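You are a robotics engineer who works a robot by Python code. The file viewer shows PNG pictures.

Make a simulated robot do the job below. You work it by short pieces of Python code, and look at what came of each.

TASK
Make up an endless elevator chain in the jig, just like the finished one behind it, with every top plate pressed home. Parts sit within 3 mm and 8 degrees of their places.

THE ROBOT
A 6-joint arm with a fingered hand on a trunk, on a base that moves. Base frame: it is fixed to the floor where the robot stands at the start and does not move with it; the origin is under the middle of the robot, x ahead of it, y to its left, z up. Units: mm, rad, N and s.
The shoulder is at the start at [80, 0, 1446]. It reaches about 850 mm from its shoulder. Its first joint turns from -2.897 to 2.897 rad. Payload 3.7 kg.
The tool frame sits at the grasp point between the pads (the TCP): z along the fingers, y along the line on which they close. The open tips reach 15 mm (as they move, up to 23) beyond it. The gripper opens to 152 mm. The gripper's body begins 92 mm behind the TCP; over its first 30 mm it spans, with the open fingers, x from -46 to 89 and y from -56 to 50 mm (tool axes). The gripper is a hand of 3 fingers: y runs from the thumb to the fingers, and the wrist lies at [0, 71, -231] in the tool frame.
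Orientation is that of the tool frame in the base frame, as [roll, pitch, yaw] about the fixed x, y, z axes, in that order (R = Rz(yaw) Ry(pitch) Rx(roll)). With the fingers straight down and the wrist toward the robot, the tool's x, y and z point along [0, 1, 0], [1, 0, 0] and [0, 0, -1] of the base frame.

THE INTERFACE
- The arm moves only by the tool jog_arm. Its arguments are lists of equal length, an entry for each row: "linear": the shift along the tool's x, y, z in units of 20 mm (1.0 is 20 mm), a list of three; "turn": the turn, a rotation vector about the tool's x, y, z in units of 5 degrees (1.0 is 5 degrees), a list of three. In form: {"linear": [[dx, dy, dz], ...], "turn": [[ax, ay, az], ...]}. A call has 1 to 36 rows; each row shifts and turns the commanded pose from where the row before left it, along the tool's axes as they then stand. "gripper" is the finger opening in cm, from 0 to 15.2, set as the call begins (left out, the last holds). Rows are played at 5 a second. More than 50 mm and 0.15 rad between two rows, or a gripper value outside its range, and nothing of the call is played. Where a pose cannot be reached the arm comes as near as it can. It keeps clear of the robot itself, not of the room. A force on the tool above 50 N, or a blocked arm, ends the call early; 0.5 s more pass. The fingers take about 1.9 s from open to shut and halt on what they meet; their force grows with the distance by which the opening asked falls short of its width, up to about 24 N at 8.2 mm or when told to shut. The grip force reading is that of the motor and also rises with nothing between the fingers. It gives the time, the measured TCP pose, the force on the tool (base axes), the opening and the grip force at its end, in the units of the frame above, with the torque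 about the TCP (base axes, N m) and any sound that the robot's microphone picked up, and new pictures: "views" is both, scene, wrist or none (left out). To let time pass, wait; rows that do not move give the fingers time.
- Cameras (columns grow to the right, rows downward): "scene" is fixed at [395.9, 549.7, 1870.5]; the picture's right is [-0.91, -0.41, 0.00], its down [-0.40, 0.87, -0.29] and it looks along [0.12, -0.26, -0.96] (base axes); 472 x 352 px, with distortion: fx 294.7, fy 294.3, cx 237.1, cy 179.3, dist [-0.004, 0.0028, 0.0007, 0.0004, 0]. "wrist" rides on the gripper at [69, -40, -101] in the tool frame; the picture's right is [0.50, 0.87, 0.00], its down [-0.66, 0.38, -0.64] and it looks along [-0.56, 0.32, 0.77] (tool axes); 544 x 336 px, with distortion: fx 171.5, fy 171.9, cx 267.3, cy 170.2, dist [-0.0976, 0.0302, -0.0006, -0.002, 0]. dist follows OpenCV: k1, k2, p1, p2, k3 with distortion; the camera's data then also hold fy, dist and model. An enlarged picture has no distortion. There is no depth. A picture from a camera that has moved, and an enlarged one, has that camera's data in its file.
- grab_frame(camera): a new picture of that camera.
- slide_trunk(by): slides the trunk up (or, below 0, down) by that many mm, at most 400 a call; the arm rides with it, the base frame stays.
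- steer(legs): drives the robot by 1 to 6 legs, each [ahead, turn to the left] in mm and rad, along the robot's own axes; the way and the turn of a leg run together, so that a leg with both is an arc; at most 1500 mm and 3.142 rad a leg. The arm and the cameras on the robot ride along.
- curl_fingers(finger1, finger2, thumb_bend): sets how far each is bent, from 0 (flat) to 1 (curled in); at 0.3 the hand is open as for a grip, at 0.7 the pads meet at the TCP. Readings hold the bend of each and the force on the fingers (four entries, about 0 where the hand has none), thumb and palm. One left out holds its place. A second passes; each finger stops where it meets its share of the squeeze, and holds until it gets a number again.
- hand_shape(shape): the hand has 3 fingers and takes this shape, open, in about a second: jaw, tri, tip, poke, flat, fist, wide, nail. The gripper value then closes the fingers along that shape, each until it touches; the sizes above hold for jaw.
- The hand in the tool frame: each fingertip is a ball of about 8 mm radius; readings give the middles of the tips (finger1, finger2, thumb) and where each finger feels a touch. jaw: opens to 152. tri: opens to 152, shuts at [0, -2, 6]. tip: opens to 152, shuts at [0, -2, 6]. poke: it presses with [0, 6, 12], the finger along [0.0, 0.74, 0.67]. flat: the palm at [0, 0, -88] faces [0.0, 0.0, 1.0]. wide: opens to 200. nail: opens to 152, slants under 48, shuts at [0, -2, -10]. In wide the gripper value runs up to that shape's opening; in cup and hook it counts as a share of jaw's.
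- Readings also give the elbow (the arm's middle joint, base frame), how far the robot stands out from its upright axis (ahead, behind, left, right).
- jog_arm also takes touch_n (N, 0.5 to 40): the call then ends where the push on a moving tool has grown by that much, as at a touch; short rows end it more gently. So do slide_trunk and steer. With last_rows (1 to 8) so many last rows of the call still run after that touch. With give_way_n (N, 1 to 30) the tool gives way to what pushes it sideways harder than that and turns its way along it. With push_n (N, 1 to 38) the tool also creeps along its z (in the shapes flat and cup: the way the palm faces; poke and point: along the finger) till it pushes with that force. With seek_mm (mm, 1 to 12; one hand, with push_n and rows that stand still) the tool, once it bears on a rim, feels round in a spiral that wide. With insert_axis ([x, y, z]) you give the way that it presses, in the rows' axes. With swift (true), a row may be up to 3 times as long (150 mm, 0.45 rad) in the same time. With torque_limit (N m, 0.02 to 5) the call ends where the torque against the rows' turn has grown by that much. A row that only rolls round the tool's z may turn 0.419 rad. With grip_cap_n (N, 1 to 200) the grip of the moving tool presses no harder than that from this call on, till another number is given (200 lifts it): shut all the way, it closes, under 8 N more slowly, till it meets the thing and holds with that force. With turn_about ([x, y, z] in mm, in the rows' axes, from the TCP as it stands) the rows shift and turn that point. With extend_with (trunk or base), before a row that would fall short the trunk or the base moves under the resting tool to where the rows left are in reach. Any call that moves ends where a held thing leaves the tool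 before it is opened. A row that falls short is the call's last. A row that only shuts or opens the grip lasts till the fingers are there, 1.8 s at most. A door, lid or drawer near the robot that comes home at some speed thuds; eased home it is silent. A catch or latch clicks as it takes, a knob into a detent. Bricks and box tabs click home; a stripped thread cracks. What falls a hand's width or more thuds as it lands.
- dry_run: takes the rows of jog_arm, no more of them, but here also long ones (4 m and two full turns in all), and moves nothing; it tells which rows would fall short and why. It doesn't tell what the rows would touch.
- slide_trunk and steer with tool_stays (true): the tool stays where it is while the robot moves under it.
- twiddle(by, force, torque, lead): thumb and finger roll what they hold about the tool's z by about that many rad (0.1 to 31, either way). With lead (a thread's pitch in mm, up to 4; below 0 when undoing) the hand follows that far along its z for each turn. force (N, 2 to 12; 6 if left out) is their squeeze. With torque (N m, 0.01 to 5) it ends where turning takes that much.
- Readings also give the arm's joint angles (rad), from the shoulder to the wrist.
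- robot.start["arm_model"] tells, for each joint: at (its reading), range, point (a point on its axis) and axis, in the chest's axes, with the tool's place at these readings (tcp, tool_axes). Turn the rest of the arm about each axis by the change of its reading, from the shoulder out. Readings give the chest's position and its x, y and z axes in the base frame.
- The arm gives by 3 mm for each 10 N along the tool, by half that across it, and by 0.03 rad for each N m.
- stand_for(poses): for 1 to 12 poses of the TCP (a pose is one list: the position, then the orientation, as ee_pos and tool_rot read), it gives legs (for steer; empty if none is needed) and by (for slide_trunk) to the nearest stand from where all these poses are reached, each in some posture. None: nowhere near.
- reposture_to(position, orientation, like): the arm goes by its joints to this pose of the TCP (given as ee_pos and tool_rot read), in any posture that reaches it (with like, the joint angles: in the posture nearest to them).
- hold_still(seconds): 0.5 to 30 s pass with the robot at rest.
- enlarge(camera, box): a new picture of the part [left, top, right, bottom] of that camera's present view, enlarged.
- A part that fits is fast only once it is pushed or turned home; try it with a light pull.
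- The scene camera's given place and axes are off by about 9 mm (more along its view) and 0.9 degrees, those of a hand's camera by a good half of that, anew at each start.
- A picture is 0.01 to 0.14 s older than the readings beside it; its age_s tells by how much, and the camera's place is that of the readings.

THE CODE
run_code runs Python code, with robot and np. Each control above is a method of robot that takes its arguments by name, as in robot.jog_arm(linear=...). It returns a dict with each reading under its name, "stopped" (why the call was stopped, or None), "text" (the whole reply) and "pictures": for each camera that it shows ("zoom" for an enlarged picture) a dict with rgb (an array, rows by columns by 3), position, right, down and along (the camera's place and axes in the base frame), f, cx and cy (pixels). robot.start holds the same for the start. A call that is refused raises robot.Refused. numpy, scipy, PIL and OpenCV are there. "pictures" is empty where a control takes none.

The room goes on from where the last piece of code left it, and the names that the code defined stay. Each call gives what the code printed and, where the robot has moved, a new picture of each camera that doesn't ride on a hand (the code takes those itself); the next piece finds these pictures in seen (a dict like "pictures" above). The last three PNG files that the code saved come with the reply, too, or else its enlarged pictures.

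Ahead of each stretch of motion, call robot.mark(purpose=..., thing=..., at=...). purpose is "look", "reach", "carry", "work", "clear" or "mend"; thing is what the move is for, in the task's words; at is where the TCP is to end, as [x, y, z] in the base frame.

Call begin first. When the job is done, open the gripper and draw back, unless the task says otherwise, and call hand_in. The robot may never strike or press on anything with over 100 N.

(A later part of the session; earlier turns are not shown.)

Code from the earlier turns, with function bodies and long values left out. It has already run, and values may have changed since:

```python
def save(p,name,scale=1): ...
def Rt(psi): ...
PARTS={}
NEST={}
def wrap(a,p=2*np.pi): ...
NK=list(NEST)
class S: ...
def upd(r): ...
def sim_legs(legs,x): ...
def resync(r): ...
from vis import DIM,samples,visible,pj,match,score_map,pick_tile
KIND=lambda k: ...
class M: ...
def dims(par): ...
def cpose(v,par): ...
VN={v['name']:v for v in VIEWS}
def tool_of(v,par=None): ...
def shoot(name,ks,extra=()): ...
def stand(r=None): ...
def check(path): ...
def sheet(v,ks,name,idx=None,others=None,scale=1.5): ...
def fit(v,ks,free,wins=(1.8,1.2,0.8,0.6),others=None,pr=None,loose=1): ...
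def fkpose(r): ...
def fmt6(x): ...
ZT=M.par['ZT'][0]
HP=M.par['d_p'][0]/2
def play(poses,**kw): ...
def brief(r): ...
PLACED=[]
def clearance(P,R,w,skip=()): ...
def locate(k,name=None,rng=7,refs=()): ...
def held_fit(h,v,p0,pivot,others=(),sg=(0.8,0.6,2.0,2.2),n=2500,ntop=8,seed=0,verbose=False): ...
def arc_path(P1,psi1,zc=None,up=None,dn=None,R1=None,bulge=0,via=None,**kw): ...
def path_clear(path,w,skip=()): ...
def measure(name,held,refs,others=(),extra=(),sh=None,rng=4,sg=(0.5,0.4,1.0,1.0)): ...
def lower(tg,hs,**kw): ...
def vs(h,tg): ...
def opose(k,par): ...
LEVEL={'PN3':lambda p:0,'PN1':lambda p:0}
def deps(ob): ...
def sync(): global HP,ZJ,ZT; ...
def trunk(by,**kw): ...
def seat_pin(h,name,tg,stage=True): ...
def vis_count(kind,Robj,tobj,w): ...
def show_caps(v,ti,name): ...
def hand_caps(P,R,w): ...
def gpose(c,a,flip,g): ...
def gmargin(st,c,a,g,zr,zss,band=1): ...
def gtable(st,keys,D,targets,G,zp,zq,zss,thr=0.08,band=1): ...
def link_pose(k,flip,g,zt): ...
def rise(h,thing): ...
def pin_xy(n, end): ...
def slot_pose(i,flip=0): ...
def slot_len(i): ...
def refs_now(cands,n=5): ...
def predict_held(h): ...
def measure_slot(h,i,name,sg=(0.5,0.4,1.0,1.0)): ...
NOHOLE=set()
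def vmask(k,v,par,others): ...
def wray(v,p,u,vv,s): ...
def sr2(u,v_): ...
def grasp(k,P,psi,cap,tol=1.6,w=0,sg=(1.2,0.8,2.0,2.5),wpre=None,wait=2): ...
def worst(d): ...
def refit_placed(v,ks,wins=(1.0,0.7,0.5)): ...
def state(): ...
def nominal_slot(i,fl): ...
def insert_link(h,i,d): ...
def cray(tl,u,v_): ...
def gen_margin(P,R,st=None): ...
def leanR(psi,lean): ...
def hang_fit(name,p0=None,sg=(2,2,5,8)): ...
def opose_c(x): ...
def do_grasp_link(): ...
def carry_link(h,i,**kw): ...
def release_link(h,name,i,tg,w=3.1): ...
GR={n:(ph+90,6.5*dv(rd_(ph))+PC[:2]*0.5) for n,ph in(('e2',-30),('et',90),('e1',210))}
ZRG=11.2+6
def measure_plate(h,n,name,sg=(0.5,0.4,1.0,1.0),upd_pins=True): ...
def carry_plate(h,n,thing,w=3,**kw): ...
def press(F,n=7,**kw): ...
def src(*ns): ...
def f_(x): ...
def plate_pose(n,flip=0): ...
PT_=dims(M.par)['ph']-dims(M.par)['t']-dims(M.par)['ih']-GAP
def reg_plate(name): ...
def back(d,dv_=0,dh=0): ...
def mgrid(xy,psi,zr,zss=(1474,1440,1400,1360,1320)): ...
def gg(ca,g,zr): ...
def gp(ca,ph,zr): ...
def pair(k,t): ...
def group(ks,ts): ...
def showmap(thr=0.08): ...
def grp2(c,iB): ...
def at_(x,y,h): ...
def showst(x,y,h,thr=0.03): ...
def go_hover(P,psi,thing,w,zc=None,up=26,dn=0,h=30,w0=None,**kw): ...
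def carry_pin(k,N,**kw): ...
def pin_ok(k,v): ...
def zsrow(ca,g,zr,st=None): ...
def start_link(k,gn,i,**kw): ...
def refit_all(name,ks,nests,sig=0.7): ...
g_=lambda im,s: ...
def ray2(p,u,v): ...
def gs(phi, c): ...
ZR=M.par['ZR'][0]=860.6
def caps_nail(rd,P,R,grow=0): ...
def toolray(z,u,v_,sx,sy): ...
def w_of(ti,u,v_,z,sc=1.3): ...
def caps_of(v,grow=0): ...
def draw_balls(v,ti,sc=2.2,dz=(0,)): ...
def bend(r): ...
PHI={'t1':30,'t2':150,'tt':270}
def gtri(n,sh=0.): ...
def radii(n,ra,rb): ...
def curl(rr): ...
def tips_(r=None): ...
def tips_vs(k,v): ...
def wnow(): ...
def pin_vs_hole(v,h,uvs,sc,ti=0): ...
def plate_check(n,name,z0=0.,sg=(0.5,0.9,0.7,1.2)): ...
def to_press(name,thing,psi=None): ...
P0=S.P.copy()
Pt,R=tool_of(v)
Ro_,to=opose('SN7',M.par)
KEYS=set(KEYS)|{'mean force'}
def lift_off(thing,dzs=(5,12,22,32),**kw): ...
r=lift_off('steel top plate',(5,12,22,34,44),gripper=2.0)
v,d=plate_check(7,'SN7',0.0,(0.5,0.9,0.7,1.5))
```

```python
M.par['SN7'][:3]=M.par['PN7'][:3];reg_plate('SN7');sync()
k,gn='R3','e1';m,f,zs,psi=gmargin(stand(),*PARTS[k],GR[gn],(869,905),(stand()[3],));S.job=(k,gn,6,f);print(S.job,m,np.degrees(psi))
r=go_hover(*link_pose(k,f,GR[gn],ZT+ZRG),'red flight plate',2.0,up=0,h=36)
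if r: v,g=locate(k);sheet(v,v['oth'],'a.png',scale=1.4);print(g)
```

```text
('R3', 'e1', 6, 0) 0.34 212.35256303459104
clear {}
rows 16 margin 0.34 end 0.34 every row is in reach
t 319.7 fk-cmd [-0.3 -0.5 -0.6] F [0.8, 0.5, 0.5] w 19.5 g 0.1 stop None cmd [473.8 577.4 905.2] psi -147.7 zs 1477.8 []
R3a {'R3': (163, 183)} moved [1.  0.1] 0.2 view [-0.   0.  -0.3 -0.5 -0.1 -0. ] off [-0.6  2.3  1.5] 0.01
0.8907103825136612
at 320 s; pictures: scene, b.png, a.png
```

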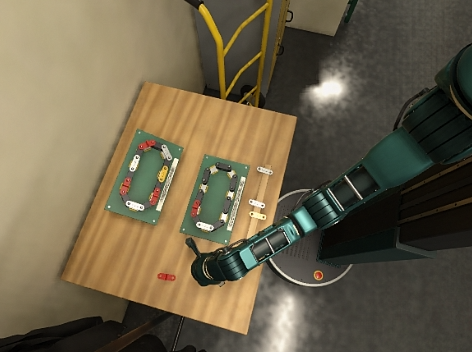

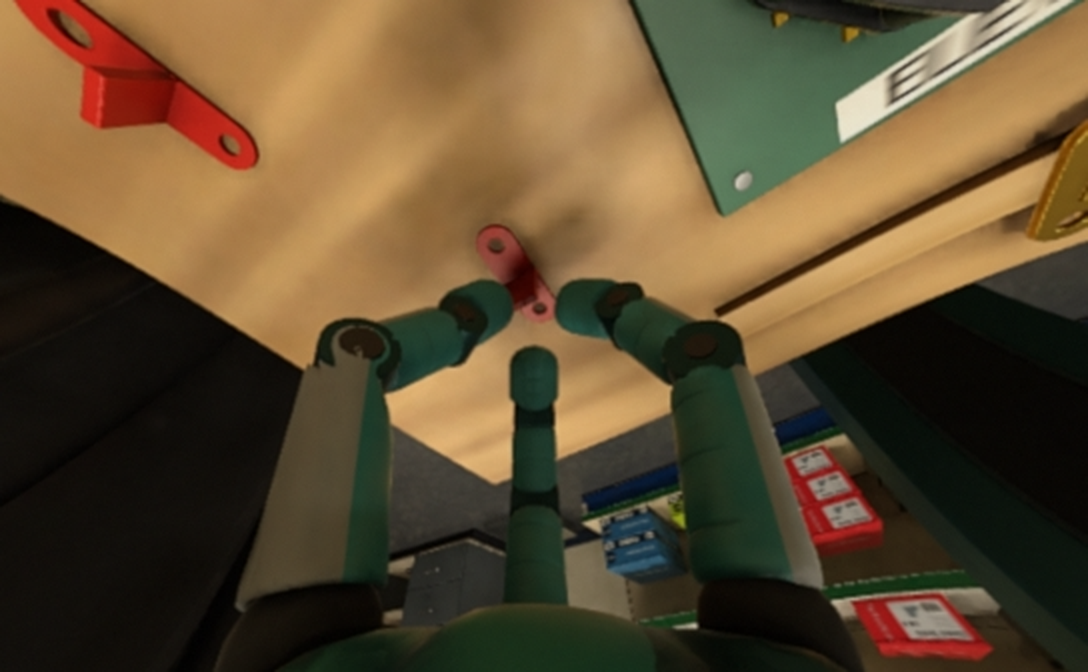

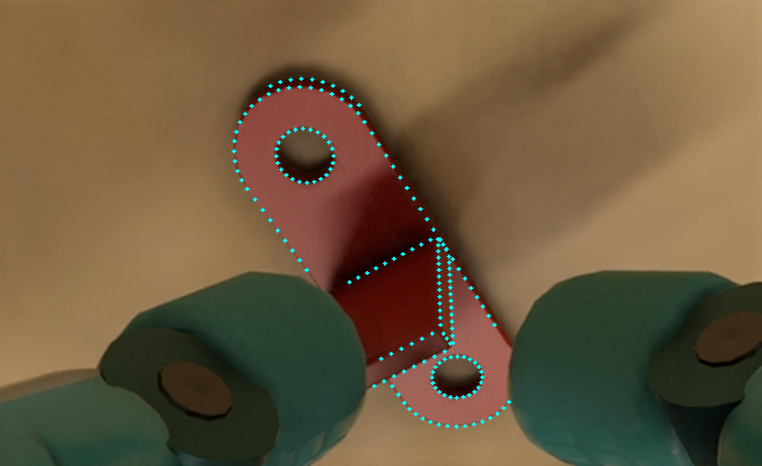

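```python
P,psi=link_pose(k,f,GR[gn],ZT+ZRG+1.2);print(clearance(P,Rt(psi),20,[k]))
v=grasp(k,P,psi,14,tol=1.3,sg=(0.8,0.6,2,2));sheet(v,v['oth'],'c.png',scale=1.6);h=k+'h'
if pin_ok(k,v):
    d=carry_plate(h,6,'red flight plate',up=30);tips_()
```

```text
{}
t 320.9 fk-cmd [-0.4 -0.4 -1.5] F [0.0, 0.8, -0.6] w 19.5 g 0.1 stop None cmd [475.5 578.5 871.1] psi -147.5 zs 1477.8 []
{'R3': (170, 178)} err [-0.19 -0.48  0.07] -0.18
t 322.5 fk-cmd [-0.3 -0.4 -0.7] F [0.4, -0.5, 0.1] w 2.7 g 9.8 stop None cmd [475.5 578.5 871.1] psi -147.5 zs 1477.8 []
[8.1, 7.4, 0.1, 0.1, 9.1, 0.0] [[7.8, 3.5, 6.8], [-8.8, 4.3, 4.8], [0.4, -8.1, 6.4]] [[1.7, 0.2, 5.7], [-5.4, -0.6, 5.3], [-2.1, -3.0, 5.7]]
 gripped {'R3h': (110, 119)} xy -0.21 1.83 yaw -0.70 z 0.02 tilt -0.46 0.04 sd xy 0.16 0.14 yaw 0.32 z 0.42 tilt 0.48 0.72
 in tool [-6.7 -3.4 18.3]
good 0.92 tilt 0.5
flip 1
held clear {'IL6': 13.3, 'PN6': 4.5, 'IL5': 13.3} hand clear {'PN6': 10.8}
rows 17 margin 0.3 end 0.31 every row is in reach
t 326.4 fk-cmd [ 0.3 -0.1 -1.1] F [-0.2, -0.1, -0.8] w 2.9 g 9.5 stop None cmd [508.9 404.5 920.4] psi 129.9 zs 1477.8 []
[7.8, 7.6, 0.0, 0.0, 7.8, 0.1] [[6.4, 3.8, 4.7], [-8.8, 4.3, 4.8], [-0.1, -8.3, 4.8]]
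R3hp {'PN6': (14, 18), 'IL6': (15, 19), 'IL5': (111, 132), 'PN2': (128, 147), 'N5': (34, 45), 'N2': (45, 45)} [ 0.3 -0.   0.4 -0.  -0.7  1.1] off [-1.   1.5  2.2]
 held {'R3h': (94, 117)} moved xy 0.01 -0.01 yaw 0.36 z 0.84 tilt 0.23 0.89 sd xy 0.12 0.18 yaw 0.29 z 0.54 tilt 0.98 0.40
 pins {'PN6': ((20, 20), [-0.13, -0.02], 0.15), 'IL6': ((17, 19), [0.14, 0.07], 0.03), 'IL5': ((125, 132), [0.14, 0.05], -0.25)}
 vs target: along -0.30 across 0.39 yaw 0.38 z 11.95 pitch(+end up) -0.37 roll -1.05
 t 326.4 r [7.4 9.8 8.3] az [ 31. 154. -91.] z [4.7 4.8 4.8] bend [0.71, 0.69, 0.69] [7.8, 7.6, 0.0, 0.0, 7.8, 0.1] [[0.1, 0.9, 6.2], [-5.0, -0.1, 4.4], [-2.7, -3.1, 4.9]]
at 326 s; pictures: scene, c.png, b.png, a.png
```

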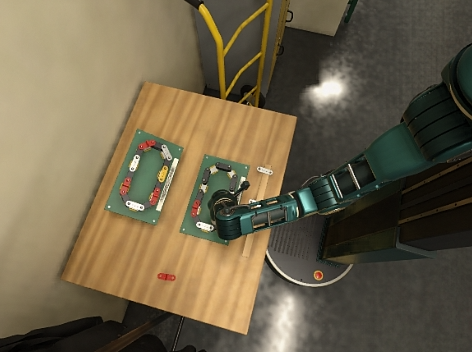

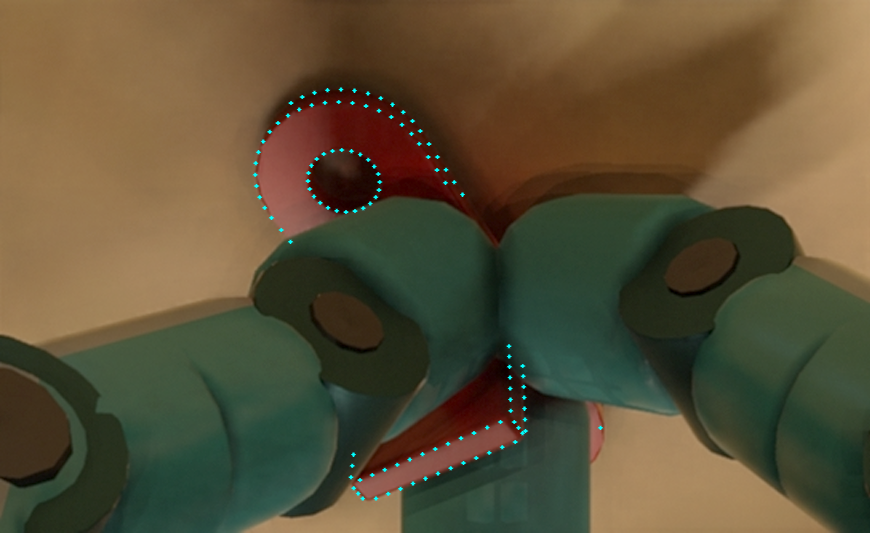

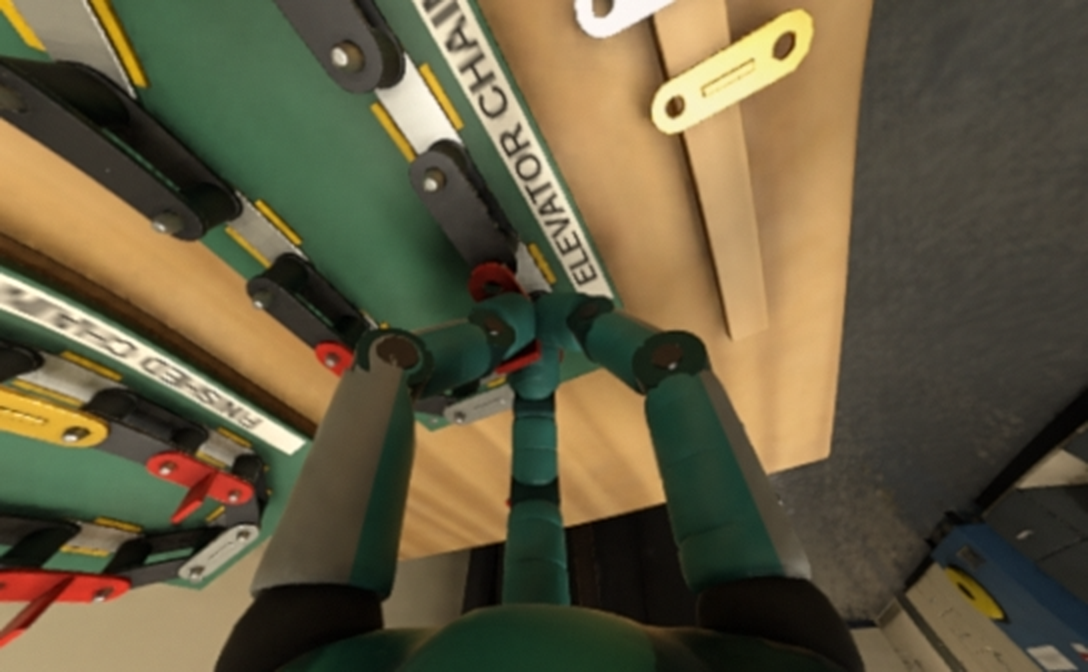

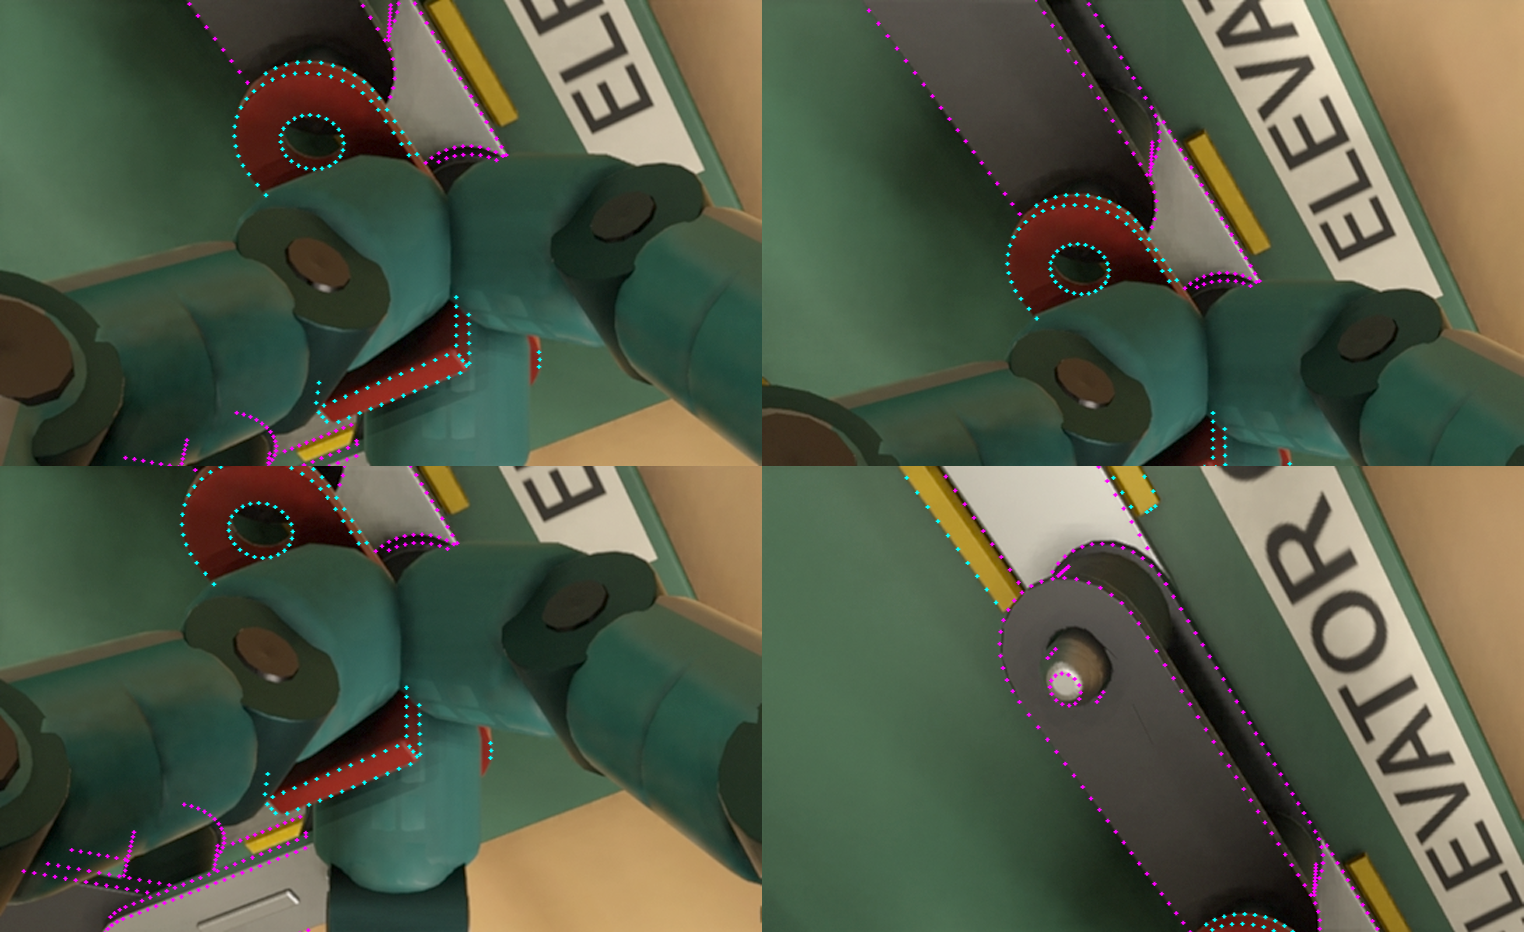

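```python
def lower_red(h,n):
    tg=plate_pose(n,S.fl);r=lower(tg,(PT_+3.5,PT_+2,PT_+0.7),touch_n=3.5);v=measure_plate(h,n,h+'s');tg=plate_pose(n,S.fl);d=vs(h,tg)
    if not r['stopped'] and worst(d)<1.5:
        r=lower(tg,(d[3]-0.8,PT_-1.5,PT_-3,PT_-4.5,1.3),touch_n=3.5);NOHOLE.add(h);v=measure_plate(h,n,h+'t');tg=plate_pose(n,S.fl);d=vs(h,tg)
    tips_();sheet(v,v['oth'],'a.png',[0],scale=2.2);return d
d=lower_red(h,6)
```

```text
t 327.5 fk-cmd [-0.4 -0.2 -1.6] F [-0.7, 0.4, -0.8] w 2.5 g 9.5 stop None cmd [508.2 404.3 916.1] psi 129.6 zs 1477.8 []
R3hs {'PN6': (17, 17), 'IL5': (140, 157), 'PN2': (122, 147), 'N5': (33, 45), 'PN5': (36, 73)} [ 1.4  0.4 -0.1 -2.3  1.2  1.7] off [-1.2  1.6  2.6]
 held {'R3h': (99, 117)} moved xy -0.09 -0.20 yaw -0.14 z 0.09 tilt 0.48 0.25 sd xy 0.12 0.18 yaw 0.30 z 0.48 tilt 0.87 0.40
 pins {'PN6': ((17, 17), [0.13, 0.02], 0.09), 'IL6': (None, [0.0, 0.0], 0.0), 'IL5': ((142, 157), [0.12, 0.05], -0.09)}
 vs target: along 0.41 across -0.11 yaw -0.60 z 7.33 pitch(+end up) -0.31 roll -0.42
t 329.0 fk-cmd [-0.  -0.3 -1.4] F [-0.3, -0.3, -0.4] w 3.1 g 9.4 stop None cmd [508.2 404.7 910. ] psi 130.2 zs 1477.8 []
R3ht {'PN6': (31, 42), 'IL5': (141, 157), 'PN2': (122, 148), 'N5': (34, 45), 'N2': (45, 45)} [ 1.1 -0.3  0.1 -0.9  0.6  1.2] off [-1.4  1.4  2.3]
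 held {'R3h': (74, 93)} moved xy -0.04 -0.26 yaw -0.18 z 0.09 tilt -0.95 0.01 sd xy 0.12 0.20 yaw 0.30 z 0.48 tilt 0.97 0.41
 pins {'PN6': ((36, 47), [-0.03, 0.02], 0.02), 'IL6': (None, [0.0, 0.0], 0.0), 'IL5': ((138, 157), [-0.07, 0.06], -0.03)}
 vs target: along 0.09 across 0.12 yaw -0.09 z 1.85 pitch(+end up) 1.03 roll 0.08
 t 329.0 r [7.5 9.8 8.3] az [ 32. 154. -90.] z [4.7 4.8 5.6] bend [0.71, 0.7, 0.69] [7.5, 9.0, 0.0, 0.0, 8.9, 0.1] [[0.6, 1.1, 5.5], [-5.7, 0.1, 5.4], [-3.1, -3.2, 5.7]]
at 329 s; pictures: scene, a.png
```

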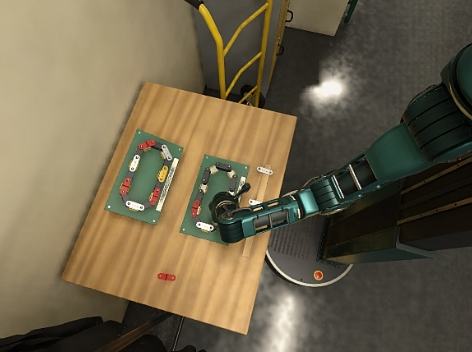

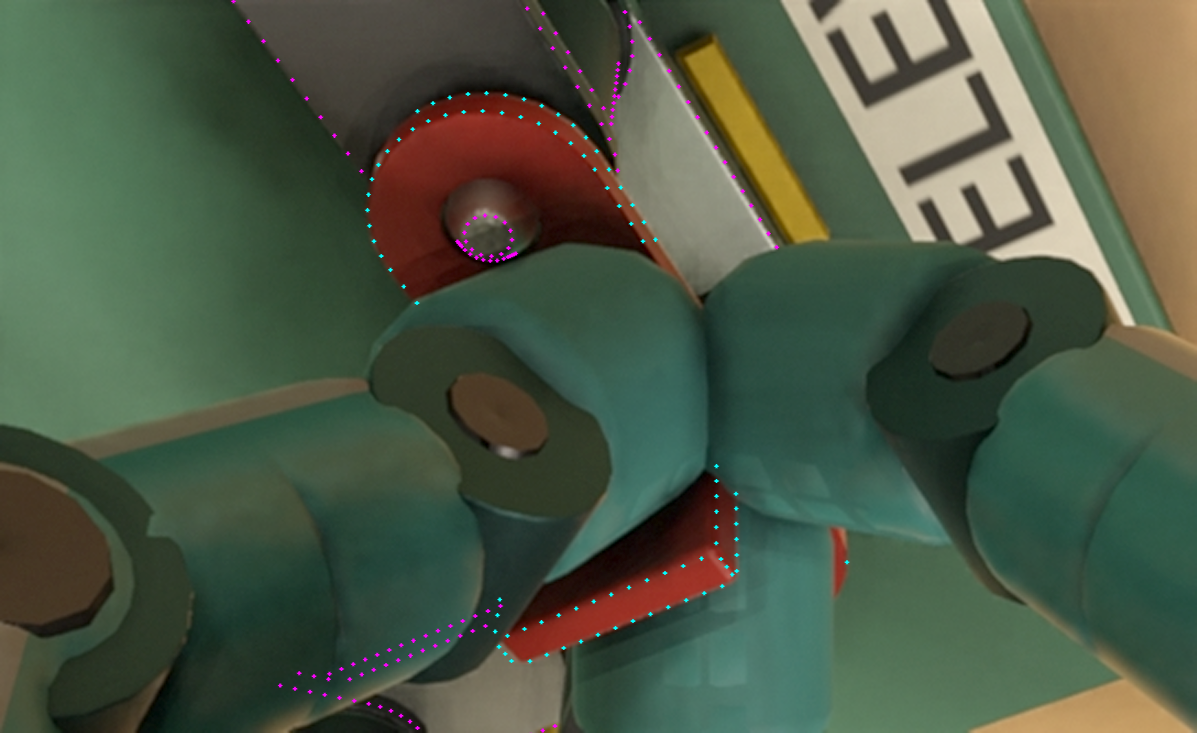

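```python
robot.mark(purpose='work',thing='red flight plate',at=(S.P-[0,0,3]).tolist())
r=press(22,n=8);tips_()
```

```text
dz -4.0 {'clock': 330.7, 'contact_force': [-2.1, -1.6, 21.4], 'mean force': [-2.42, -1.3, 16.34], 'moment': [-0.06, -0.06, 0.02], 'finger forces': [14.2, 16.7, 0.1, 0.0, 23.7, 0.0], 'fingertips': [[6.0, 3.7, 4.4], [-7.0, 5.1, 5.1], [-0.2, -7.2, 4.7]], 'touch': [[1.3, 1.4, 6.0], [-6.0, 0.6, 4.8], [0.5, -4.5, 8.1]], 'stopped': None} ['heard: snap']
 t 330.7 r [7.  8.7 7.2] az [ 32. 144. -92.] z [4.4 5.1 4.7] bend [0.71, 0.7, 0.69] [14.2, 16.7, 0.1, 0.0, 23.7, 0.0] [[1.3, 1.4, 6.0], [-6.0, 0.6, 4.8], [0.5, -4.5, 8.1]]
at 331 s; pictures: scene
```

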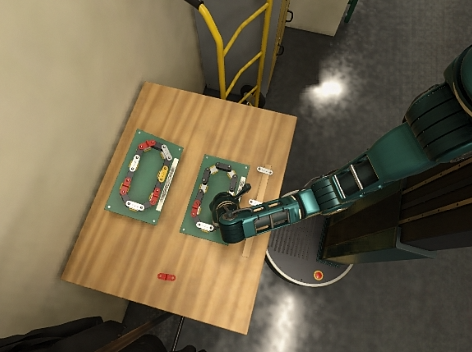

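```python
def release_red(n,top=36):
    robot.mark(purpose='clear',thing='red flight plate',at=(S.P+[0,0,top]).tolist())
    r=upd(robot.jog_arm(linear=[[0,0,-0.22],[0,0,-0.2]],turn=[[0,0,0]]*2));S.P,S.R=fkpose(r);brief(r)
    r=play([(S.P+[0,0,z],S.R.copy()) for z in(0.6,1.5,3,8,20,top)],gripper=2.0);S.P,S.R=fkpose(r);brief(r);S.held=None
    v,d=plate_check(n,'RN%d'%n);sheet(v,v['oth'],'a.png',[0,1,2,3],scale=1.4);return d
d=release_red(6)
```

```text
t 331.3 fk-cmd [0. 0. 0.] F [-0.3, -0.9, 5.6] w 3.8 g 13.6 stop None cmd [508.  403.7 905.3] psi 130.2 zs 1477.4 []
t 334.6 fk-cmd [0. 0. 0.] F [-0.1, 0.1, 0.1] w 19.8 g 0.0 stop None cmd [509.6 404.3 938.4] psi 130.2 zs 1477.4 []
{'PN2': (131, 147), 'N5': (33, 45), 'N2': (42, 45), 'PN6': (48, 69), 'IL6': (41, 64), 'IL5': (67, 121)} off [-1.2  0.7 -0.2]
{'RN6': (122, 137)} xy 0.10 0.18 yaw 0.23 z 0.31 tilt 0.23 0.30
 vs target: along 0.72 across -0.21 yaw 0.46 z 1.33 pitch(+end up) 0.06 roll -0.19
at 335 s; pictures: scene, a.png
```

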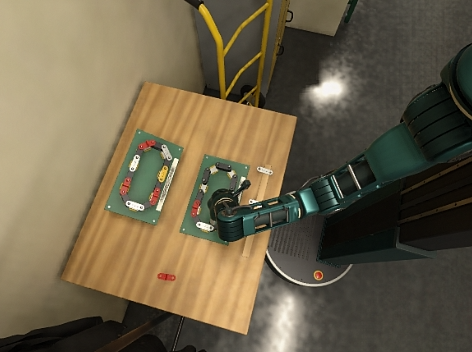

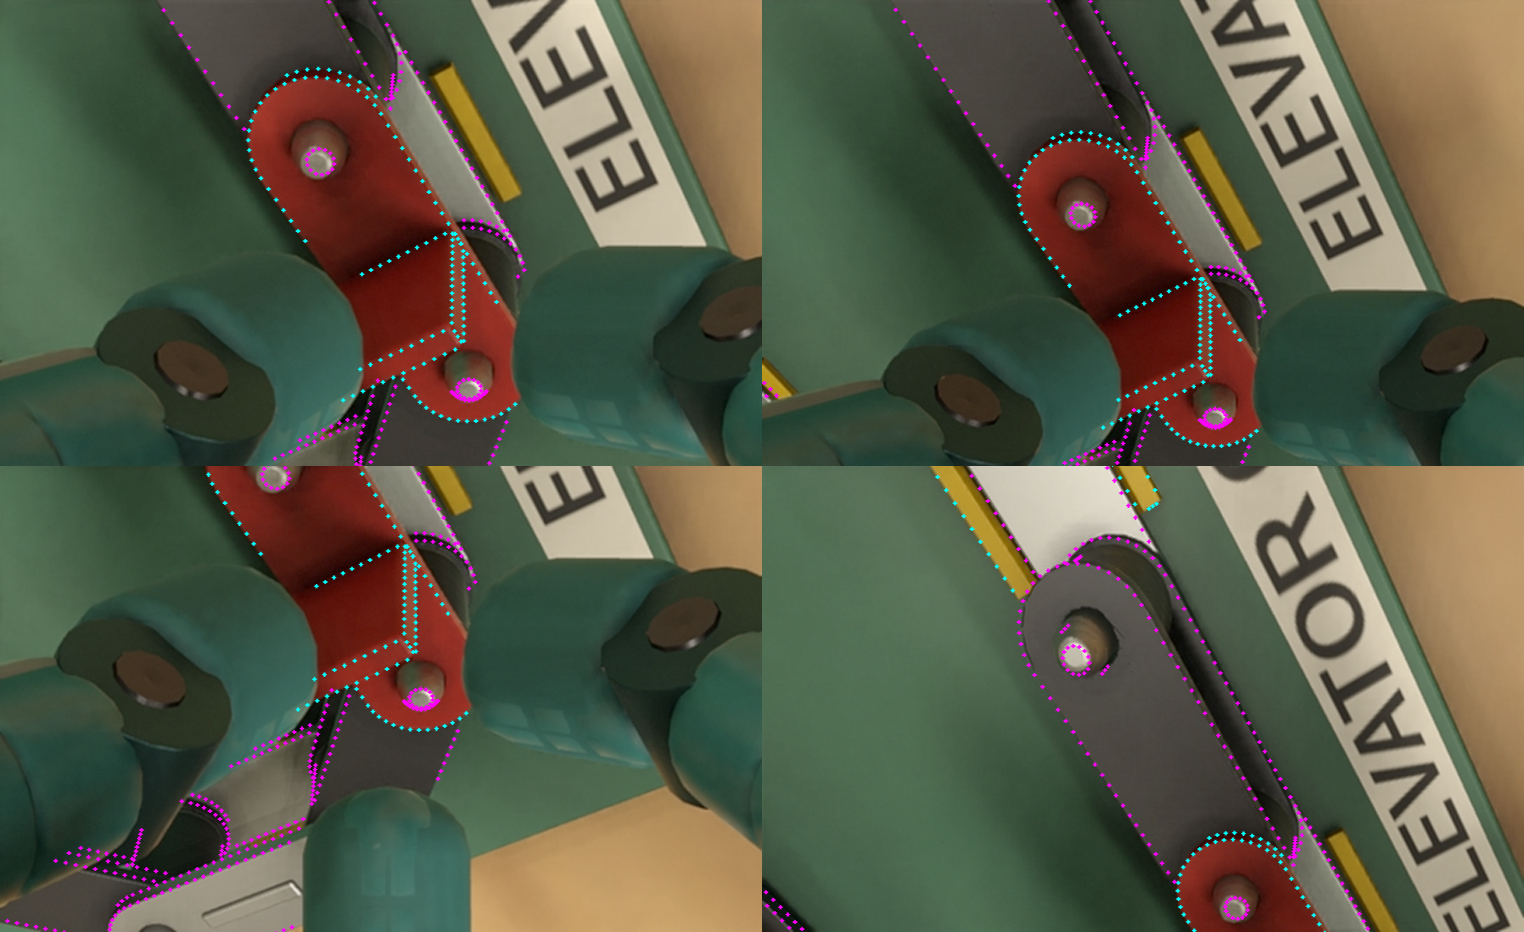

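```python
sync();XS=np.arange(60,291,10.);YS=np.arange(150,431,10.);HS=np.radians([-30,-15,-5,9,20,32,45,58,70])
GX,GY,GH=np.meshgrid(XS,YS,HS,indexing='ij');PK={};PL={};GT={n:gtri(n,1.0) for n in PHI}
for n,g in GR.items():
    PK['R2',n]=gg(PARTS['R2'],g,(869,905));PL['R','N3',n]=gg(NEST['N3'],g,(905,922))
for n,g in GT.items():
    for k_ in('S1','S3','Y'): PK[k_,n]=gg(PARTS[k_],g,(868,900))
    for t in('N2','N4','N5'): PL['S',t,n]=gg(NEST[t],g,(900,920))
SETS=dict(R=(['R2'],['N3']),S=(['S1','S3'],['N2','N4']),Y=(['Y'],['N5']));PR={(k_,t):pair(k_,t) for ks,ts in SETS.values() for k_ in ks for t in ts}
for h_ in(-30,-15,9,32,45,58): showst(117,209,h_,-0.05)
A_=np.minimum(np.minimum(PR['R2','N3'],PR['Y','N5']),np.maximum(PR['S1','N2'],PR['S3','N2']))
for nm,Gm in(('all',A_),('R',PR['R2','N3']),('Y',PR['Y','N5']),('RY',np.minimum(PR['R2','N3'],PR['Y','N5'])),('RS',np.minimum(PR['R2','N3'],np.maximum(PR['S1','N2'],PR['S3','N2'])))):
    o=np.argsort(-Gm.ravel())[:6];print(nm,[(round(float(Gm.ravel()[i]),2),int(GX.ravel()[i]),int(GY.ravel()[i]),int(round(np.degrees(GH.ravel()[i])))) for i in o])
```

```text
-- 117 209 -30
   
   S1>N2 0.21 S1>N4 0.47 S3>N4 0.10
   Y>N5 0.07
-- 117 209 -15
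   
   S1>N2 0.18 S1>N4 0.25 S3>N4 0.11
   Y>N5 0.06
-- 117 209 9
   R2>N3 -0.05
   S1>N2 -0.00 S1>N4 0.15 S3>N2 -0.00 S3>N4 0.15
   Y>N5 0.02
-- 117 209 32
   R2>N3 -0.05
   S1>N2 -0.01 S1>N4 0.20 S3>N2 0.07 S3>N4 0.20
   Y>N5 -0.05
-- 117 209 45
   
   S1>N2 -0.02 S1>N4 0.24 S3>N2 0.10 S3>N4 0.24
   Y>N5 -0.01
-- 117 209 58
   
   S1>N4 0.28 S3>N2 0.13 S3>N4 0.28
   Y>N5 0.02
all [(0.09, 60, 370, 45), (0.08, 90, 350, 70), (0.07, 80, 360, 58), (0.07, 90, 360, 70), (0.07, 70, 370, 58), (0.07, 290, 260, 58)]
R [(0.2, 90, 420, 20), (0.19, 110, 390, 45), (0.19, 100, 400, 32), (0.19, 70, 410, 45), (0.19, 60, 430, 32), (0.19, 90, 430, 9)]
Y [(0.25, 70, 150, 58), (0.24, 60, 160, 45), (0.24, 60, 150, 45), (0.23, 80, 160, 58), (0.23, 90, 150, 70), (0.23, 80, 150, 58)]
RY [(0.16, 90, 420, 58), (0.15, 70, 420, 45), (0.15, 70, 430, 45), (0.15, 80, 400, 58), (0.14, 90, 430, 58), (0.14, 100, 400, 70)]
RS [(0.14, 240, 310, 45), (0.14, 220, 340, 20), (0.14, 190, 320, 45), (0.14, 170, 380, -5), (0.14, 170, 350, 20), (0.14, 220, 370, -5)]
at 335 s; pictures: none, as the robot has not moved
```

```python
def tipfit(v,name,verbose=True,hs=np.arange(1.0,7.6,0.1)):
    """protrusion of each pin over the plate's top, from the plate's own pose and the pin's top ring"""
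    Rc,oc=cpose(v,M.par);Ro_,to=opose(name,M.par);D=dims(M.par);th=np.arange(20)*2*np.pi/20;out=[]
    for sx in(-1,1):
        c=to+Ro_@[sx*HP,0,D['tt']];ring=np.c_[np.cos(th),np.sin(th),0*th];T=np.c_[-np.sin(th),np.cos(th),0*th]@Ro_.T
        if not visible((c+Ro_[:,2]*4.6)[None],oc,[(KIND(o),)+opose(o,M.par) for o in PLACED if o[0]=='R'],caps_of(v),D)[0] or pick_tile(v['tiles'],Rc,oc,c[None])[0]<0: out.append(None);continue
        ls=np.arange(-0.45,0.46,0.15);dirv=(c-oc)[:2];dirv/=np.linalg.norm(dirv);lat=np.r_[-dirv[1],dirv[0],0]
        hy=np.array([(a,b) for a in hs for b in ls]);Ws=c+hy[:,0,None,None]*Ro_[:,2]+hy[:,1,None,None]*lat+(ring*D['ptr'])@Ro_.T
        sc=score_map(v['tiles'],Rc,oc,Ws,np.broadcast_to(T,Ws.shape),0.15);b=hy[sc.argmax()];ang=np.degrees(np.arccos(abs((c-oc)@Ro_[:,2])/np.linalg.norm(c-oc)))
        out.append((round(float(b[0]),1),round(float(b[1]),2),round(float(sc.max()/20),1),round(float(ang))))
    if verbose: print(name,v['name'],'protrusion, lateral, score, view angle',out)
    return out
def plate_free(v,name,oth=None):
    lv=LEVEL.pop(name,None);x0=M.par[name].copy();p0=x0.copy();n=int(name[-1]);p0[3]=plate_pose(n)[1][2];p0[4:]=0;M.par[name]=p0.copy();oth=oth or PLACED
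    if name[0]!='R':
        q,sd=fit(v,[name],[name],wins=(1.0,0.7,0.5,0.4),others=oth,pr={name:(p0.copy(),[2,2,.05,.7,.005,.005])})
    else: q,sd=held_fit(name,v,p0,np.r_[p0[:2],p0[3]],[o for o in oth if o!=name],(0.5,0.9,0.7,0.8),n=800)
    print(q,end=' ');vs(name,plate_pose(n,0 if abs(wrap(p0[2]-M.par['PN%d'%n][2]))<1 else 1));o=tipfit(v,name);M.par[name]=x0
    if lv: LEVEL[name]=lv
    return o
plate_free(VN['RN6r'],'RN6');
for nm in('RN1up','B0','B1'): plate_free(VN[nm],'RN1',[k_ for k_ in PLACED if k_ not in('RN6','SN7')])
plate_free(VN['SN7r'],'SN7',['SN7']);plate_free(VN['SN7rx'],'SN7',['SN7'])
v=shoot('SN7o',['SN7','RN1']);M.par['v_SN7o']=M.par['v_RN6r'].copy();plate_free(v,'SN7');plate_free(v,'RN1');sheet(v,PLACED,'a.png',scale=1.5)
```

```text
{'RN6': (123, 137)}  vs target: along 0.72 across -0.21 yaw 0.46 z 1.34 pitch(+end up) 0.07 roll -0.21
RN6 RN6r protrusion, lateral, score, view angle [(4.7, -0.0, 6.9, 36), (5.2, 0.15, 6.4, 26)]
{'RN1': (149, 160)}  vs target: along 0.14 across 0.05 yaw 0.32 z -0.81 pitch(+end up) 0.37 roll 1.01
RN1 RN1up protrusion, lateral, score, view angle [(5.8, 0.15, 7.7, 23), (4.7, -0.0, 7.7, 32)]
{'RN1': (158, 174)}  vs target: along -1.04 across 0.97 yaw 0.42 z 2.17 pitch(+end up) -0.12 roll -0.13
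RN1 B0 protrusion, lateral, score, view angle [None, (4.8, 0.15, 6.3, 41)]
{'RN1': (178, 201)}  vs target: along -0.21 across 0.13 yaw 0.46 z 0.11 pitch(+end up) 0.13 roll -0.10
RN1 B1 protrusion, lateral, score, view angle [(4.5, 0.45, 6.2, 34), (4.9, -0.0, 6.4, 41)]
{'SN7': (120, 121)}  vs target: along -0.28 across -0.02 yaw -0.06 z 0.88 pitch(+end up) 0.03 roll -0.15
SN7 SN7r protrusion, lateral, score, view angle [(3.3, 0.45, 5.0, 39), (3.7, 0.45, 6.4, 35)]
{'SN7': (94, 95)}  vs target: along -0.29 across 0.36 yaw -0.18 z 0.39 pitch(+end up) 0.00 roll -0.02
SN7 SN7rx protrusion, lateral, score, view angle [None, (4.4, 0.3, 6.0, 27)]
{'SN7': (68, 79)}  vs target: along -0.18 across 0.03 yaw 0.02 z 0.37 pitch(+end up) -0.03 roll -0.09
SN7 SN7o protrusion, lateral, score, view angle [(4.4, 0.3, 5.6, 49), None]
{'RN1': (24, 42)}  vs target: along 0.16 across 0.39 yaw 0.07 z 0.42 pitch(+end up) 0.39 roll 0.06
RN1 SN7o protrusion, lateral, score, view angle [None, None]
at 335 s; pictures: a.png
```

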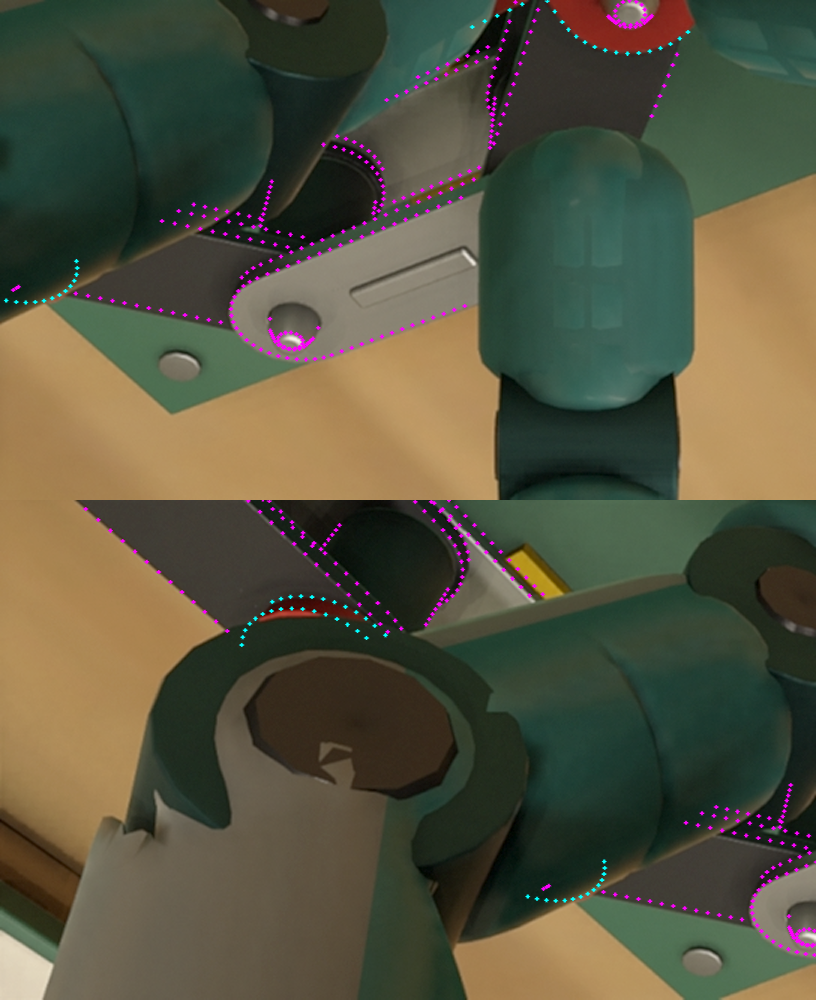

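```python
M.par['RN6'][:2]=M.par['PN6'][:2];reg_plate('RN6');st0=stand();ZS2=(1478,1440,1400,1360)
def best_pair(st,k,t,G,zp,zq,zss=ZS2):
    o=[]
    for n,g in G.items():
        a=gmargin(st,*PARTS[k],g,zp,zss);b=gmargin(st,*NEST[t],g,zq,zss);o.append((min(a[0],b[0]),n,a[0],a[2],b[0],b[2]))
    return max(o)
for d_,dh in((0,0),(40,0),(70,0),(40,-0.3),(70,-0.3),(40,-0.5),(70,-0.5),(90,-0.5),(60,-0.7)):
    x=sim_legs([[-d_,dh]],st0[:3])[-1];st=(x[0],x[1],x[2],1477)
    print(d_,dh,x.round(2),[(k_,t)+best_pair(st,k_,t,GT,(868,895),(900,916)) for k_,t in(('S3','N4'),('S1','N2'),('Y','N5'))])
```

```text
0 0 [1.139e+02 2.080e+02 1.500e-01] [('S3', 'N4', 0.18, 't1', 0.48, 1478, 0.18, 1478), ('S1', 'N2', -0.02, 'tt', -0.02, 1360, 0.22, 1478), ('Y', 'N5', 0.06, 'tt', 0.06, 1360, 0.11, 1478)]
40 0 [7.4370e+01 2.0188e+02 1.5000e-01] [('S3', 'N4', 0.24, 't1', 0.67, 1478, 0.24, 1478), ('S1', 'N2', 0.19, 'tt', 0.19, 1478, 0.2, 1400), ('Y', 'N5', 0.18, 'tt', 0.21, 1478, 0.18, 1478)]
70 0 [4.4720e+01 1.9729e+02 1.5000e-01] [('S3', 'N4', 0.24, 't1', 0.68, 1478, 0.24, 1478), ('S1', 'N2', 0.19, 'tt', 0.23, 1478, 0.19, 1360), ('Y', 'N5', 0.25, 'tt', 0.32, 1478, 0.25, 1478)]
40 -0.3 [ 7.4050e+01  2.0786e+02 -1.5000e-01] [('S3', 'N4', 0.23, 't1', 0.64, 1478, 0.23, 1478), ('S1', 'N2', 0.2, 'tt', 0.33, 1478, 0.2, 1400), ('Y', 'N5', 0.18, 'tt', 0.38, 1478, 0.18, 1478)]
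70 -0.3 [ 4.4160e+01  2.0775e+02 -1.5000e-01] [('S3', 'N4', 0.21, 't1', 0.66, 1478, 0.21, 1478), ('S1', 'N2', 0.17, 'tt', 0.29, 1478, 0.17, 1360), ('Y', 'N5', 0.25, 'tt', 0.37, 1478, 0.25, 1478)]
40 -0.5 [ 74.5  211.81  -0.35] [('S3', 'N4', 0.23, 't1', 0.62, 1478, 0.23, 1478), ('S1', 'N2', 0.17, 'tt', 0.4, 1478, 0.17, 1400), ('Y', 'N5', 0.18, 'tt', 0.49, 1478, 0.18, 1478)]
70 -0.5 [ 44.95 214.67  -0.35] [('S3', 'N4', 0.17, 't1', 0.64, 1478, 0.17, 1478), ('S1', 'N2', 0.11, 'tt', 0.32, 1478, 0.11, 1360), ('Y', 'N5', 0.26, 'tt', 0.39, 1478, 0.26, 1478)]
90 -0.5 [ 25.25 216.57  -0.35] [('S3', 'N4', 0.23, 't1', 0.67, 1478, 0.23, 1440), ('S1', 'N2', -0.05, 'tt', 0.27, 1478, -0.05, 1360), ('Y', 'N5', 0.21, 'tt', 0.34, 1478, 0.21, 1478)]
60 -0.7 [ 56.24 219.47  -0.55] [('S3', 'N4', 0.18, 't1', 0.62, 1478, 0.18, 1478), ('S1', 'N2', 0.11, 'tt', 0.37, 1478, 0.11, 1360), ('Y', 'N5', 0.24, 'tt', 0.44, 1478, 0.24, 1478)]
at 335 s; pictures: none, as the robot has not moved
```

```python
for d_,dh in((25,0),(30,0),(35,0),(25,-0.15),(30,-0.15),(35,-0.15)):
    x=sim_legs([[-d_,dh]],st0[:3])[-1];st=(x[0],x[1],x[2],1477)
    print(d_,dh,[(k_,t)+best_pair(st,k_,t,GT,(868,895),(900,916),(1477,))[1:] for k_,t in(('S3','N4'),('S1','N2'),('Y','N5'))])
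```

```text
25 0 [('S3', 'N4', 't1', 0.67, 1477, 0.21, 1477), ('S1', 'N2', 'tt', 0.08, 1477, 0.04, 1477), ('Y', 'N5', 'tt', 0.12, 1477, 0.15, 1477)]
30 0 [('S3', 'N4', 't1', 0.67, 1477, 0.22, 1477), ('S1', 'N2', 'tt', 0.12, 1477, -0.0, 1477), ('Y', 'N5', 'tt', 0.15, 1477, 0.16, 1477)]
35 0 [('S3', 'N4', 't1', 0.67, 1477, 0.23, 1477), ('S1', 'N2', 'tt', 0.16, 1477, -0.04, 1477), ('Y', 'N5', 'tt', 0.18, 1477, 0.17, 1477)]
25 -0.15 [('S3', 'N4', 't1', 0.65, 1477, 0.2, 1477), ('S1', 'N2', 'tt', 0.16, 1477, 0.0, 1477), ('Y', 'N5', 'tt', 0.22, 1477, 0.15, 1477)]
30 -0.15 [('S3', 'N4', 't1', 0.65, 1477, 0.21, 1477), ('S1', 'N2', 'tt', 0.19, 1477, -0.03, 1477), ('Y', 'N5', 'tt', 0.25, 1477, 0.15, 1477)]
35 -0.15 [('S3', 'N4', 't1', 0.65, 1477, 0.22, 1477), ('S1', 'N2', 'tt', 0.22, 1477, -0.07, 1477), ('Y', 'N5', 'tt', 0.27, 1477, 0.16, 1477)]
at 335 s; pictures: none, as the robot has not moved
```

```python
def pre_tri(k,gn,n,sh):
    st=stand();m,f,zs,psi=gmargin(st,*PARTS[k],gtri(gn,sh),(868,895),(st[3],));S.job=(k,gn,n,f,sh);print(S.job,m,np.degrees(psi))
    return link_pose(k,f,gtri(gn,sh),ZR+ZF)
ZF=8.6
def hover_tri(k,gn,n,sh,thing,h=26,up=0,**kw):
    P,psi=pre_tri(k,gn,n,sh);rr=radii(gn,21.8-max(sh,0)*0.3,HP*2+17.35+sh+4.2);w=2*(rr-8)
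    P1=P+S.off+[0,0,h];pa=arc_path(P1,psi+S.dpsi,zc=max(S.P[2],P1[2]),up=up,dn=0,vend=2,**kw);c=path_clear(pa,w);print('clear',c,clearance(P,Rt(psi),w,[k]))
    if not check(pa) or min(list(c.values())+[99])<3: return
    robot.mark(purpose='reach',thing=thing,at=(P+S.off).tolist())
    cur=np.hypot(*np.array(S.last['fingertips'])[:,:2].T);curl(rr+np.where(rr>cur,1.0,-1.5))
    r=play(pa,views='wrist');brief(r);tips_();save(r['pictures']['wrist'],'b.png',2);return r
robot.mark(purpose='reach',thing='yellow top plate',at=[392,347,869])
off0=S.off.copy();e0=S.P-np.array(S.last['ee_pos']);r=resync(robot.steer(legs=[[-35,0]]));S.P=S.P+e0;brief(r);print(np.round(stand(),3))
r=hover_tri('Y','tt',5,-1.0,'yellow top plate')
if r: v,g=locate('Y',rng=5,refs=['S1']);sheet(v,v['oth'],'a.png',scale=1.3)
```

```text
t 336.2 fk-cmd [-0.  -0.2  0.3] F [0.5, 0.6, 0.2] w 19.9 g 0.1 stop None cmd [473.2 398.3 940.1] psi 130.2 zs 1478.0 []
[7.590e+01 2.020e+02 1.540e-01 1.478e+03]
('Y', 'tt', 5, 0, -1.0) 0.22 189.6485209433246
clear {} {'S1': 12.5}
rows 13 margin 0.21 end 0.21 every row is in reach
t 337.4 fk-cmd [ 2.2 -0.2 -3. ] F [-0.3, -1.1, 0.7] w 53.7 g 0.0 stop None cmd [473.2 398.3 940.1] psi 130.2 zs 1475.8 []
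 r [23.2 22.5 54.6] z [6.3 6.2 7.9] bend [0.62, 0.62, 0.49] [0.0, 0.0, 0.1, 0.0, 0.0, 0.0] None
t 340.4 fk-cmd [ 1.2  1.7 -0.8] F [0.1, 0.0, -0.4] w 62.7 g 0.0 stop None cmd [391.9 346.5 895. ] psi -170.4 zs 1478.0 []
 t 340.4 r [23.2 22.5 62.8] az [ 32. 152. -91.] z [6.3 6.2 6. ] bend [0.62, 0.62, 0.42] [0.0, 0.0, 0.0, 0.0, 0.1, 0.0] None
Ya {'Y': (164, 168), 'S1': (128, 136)} moved [ 0.1 -0. ] -0.0 view [-0.7 -0.7  0.4 -2.   1.9  0.8] off [-3.   0.8  1. ] -0.02
at 340 s; pictures: scene, b.png, a.png
```

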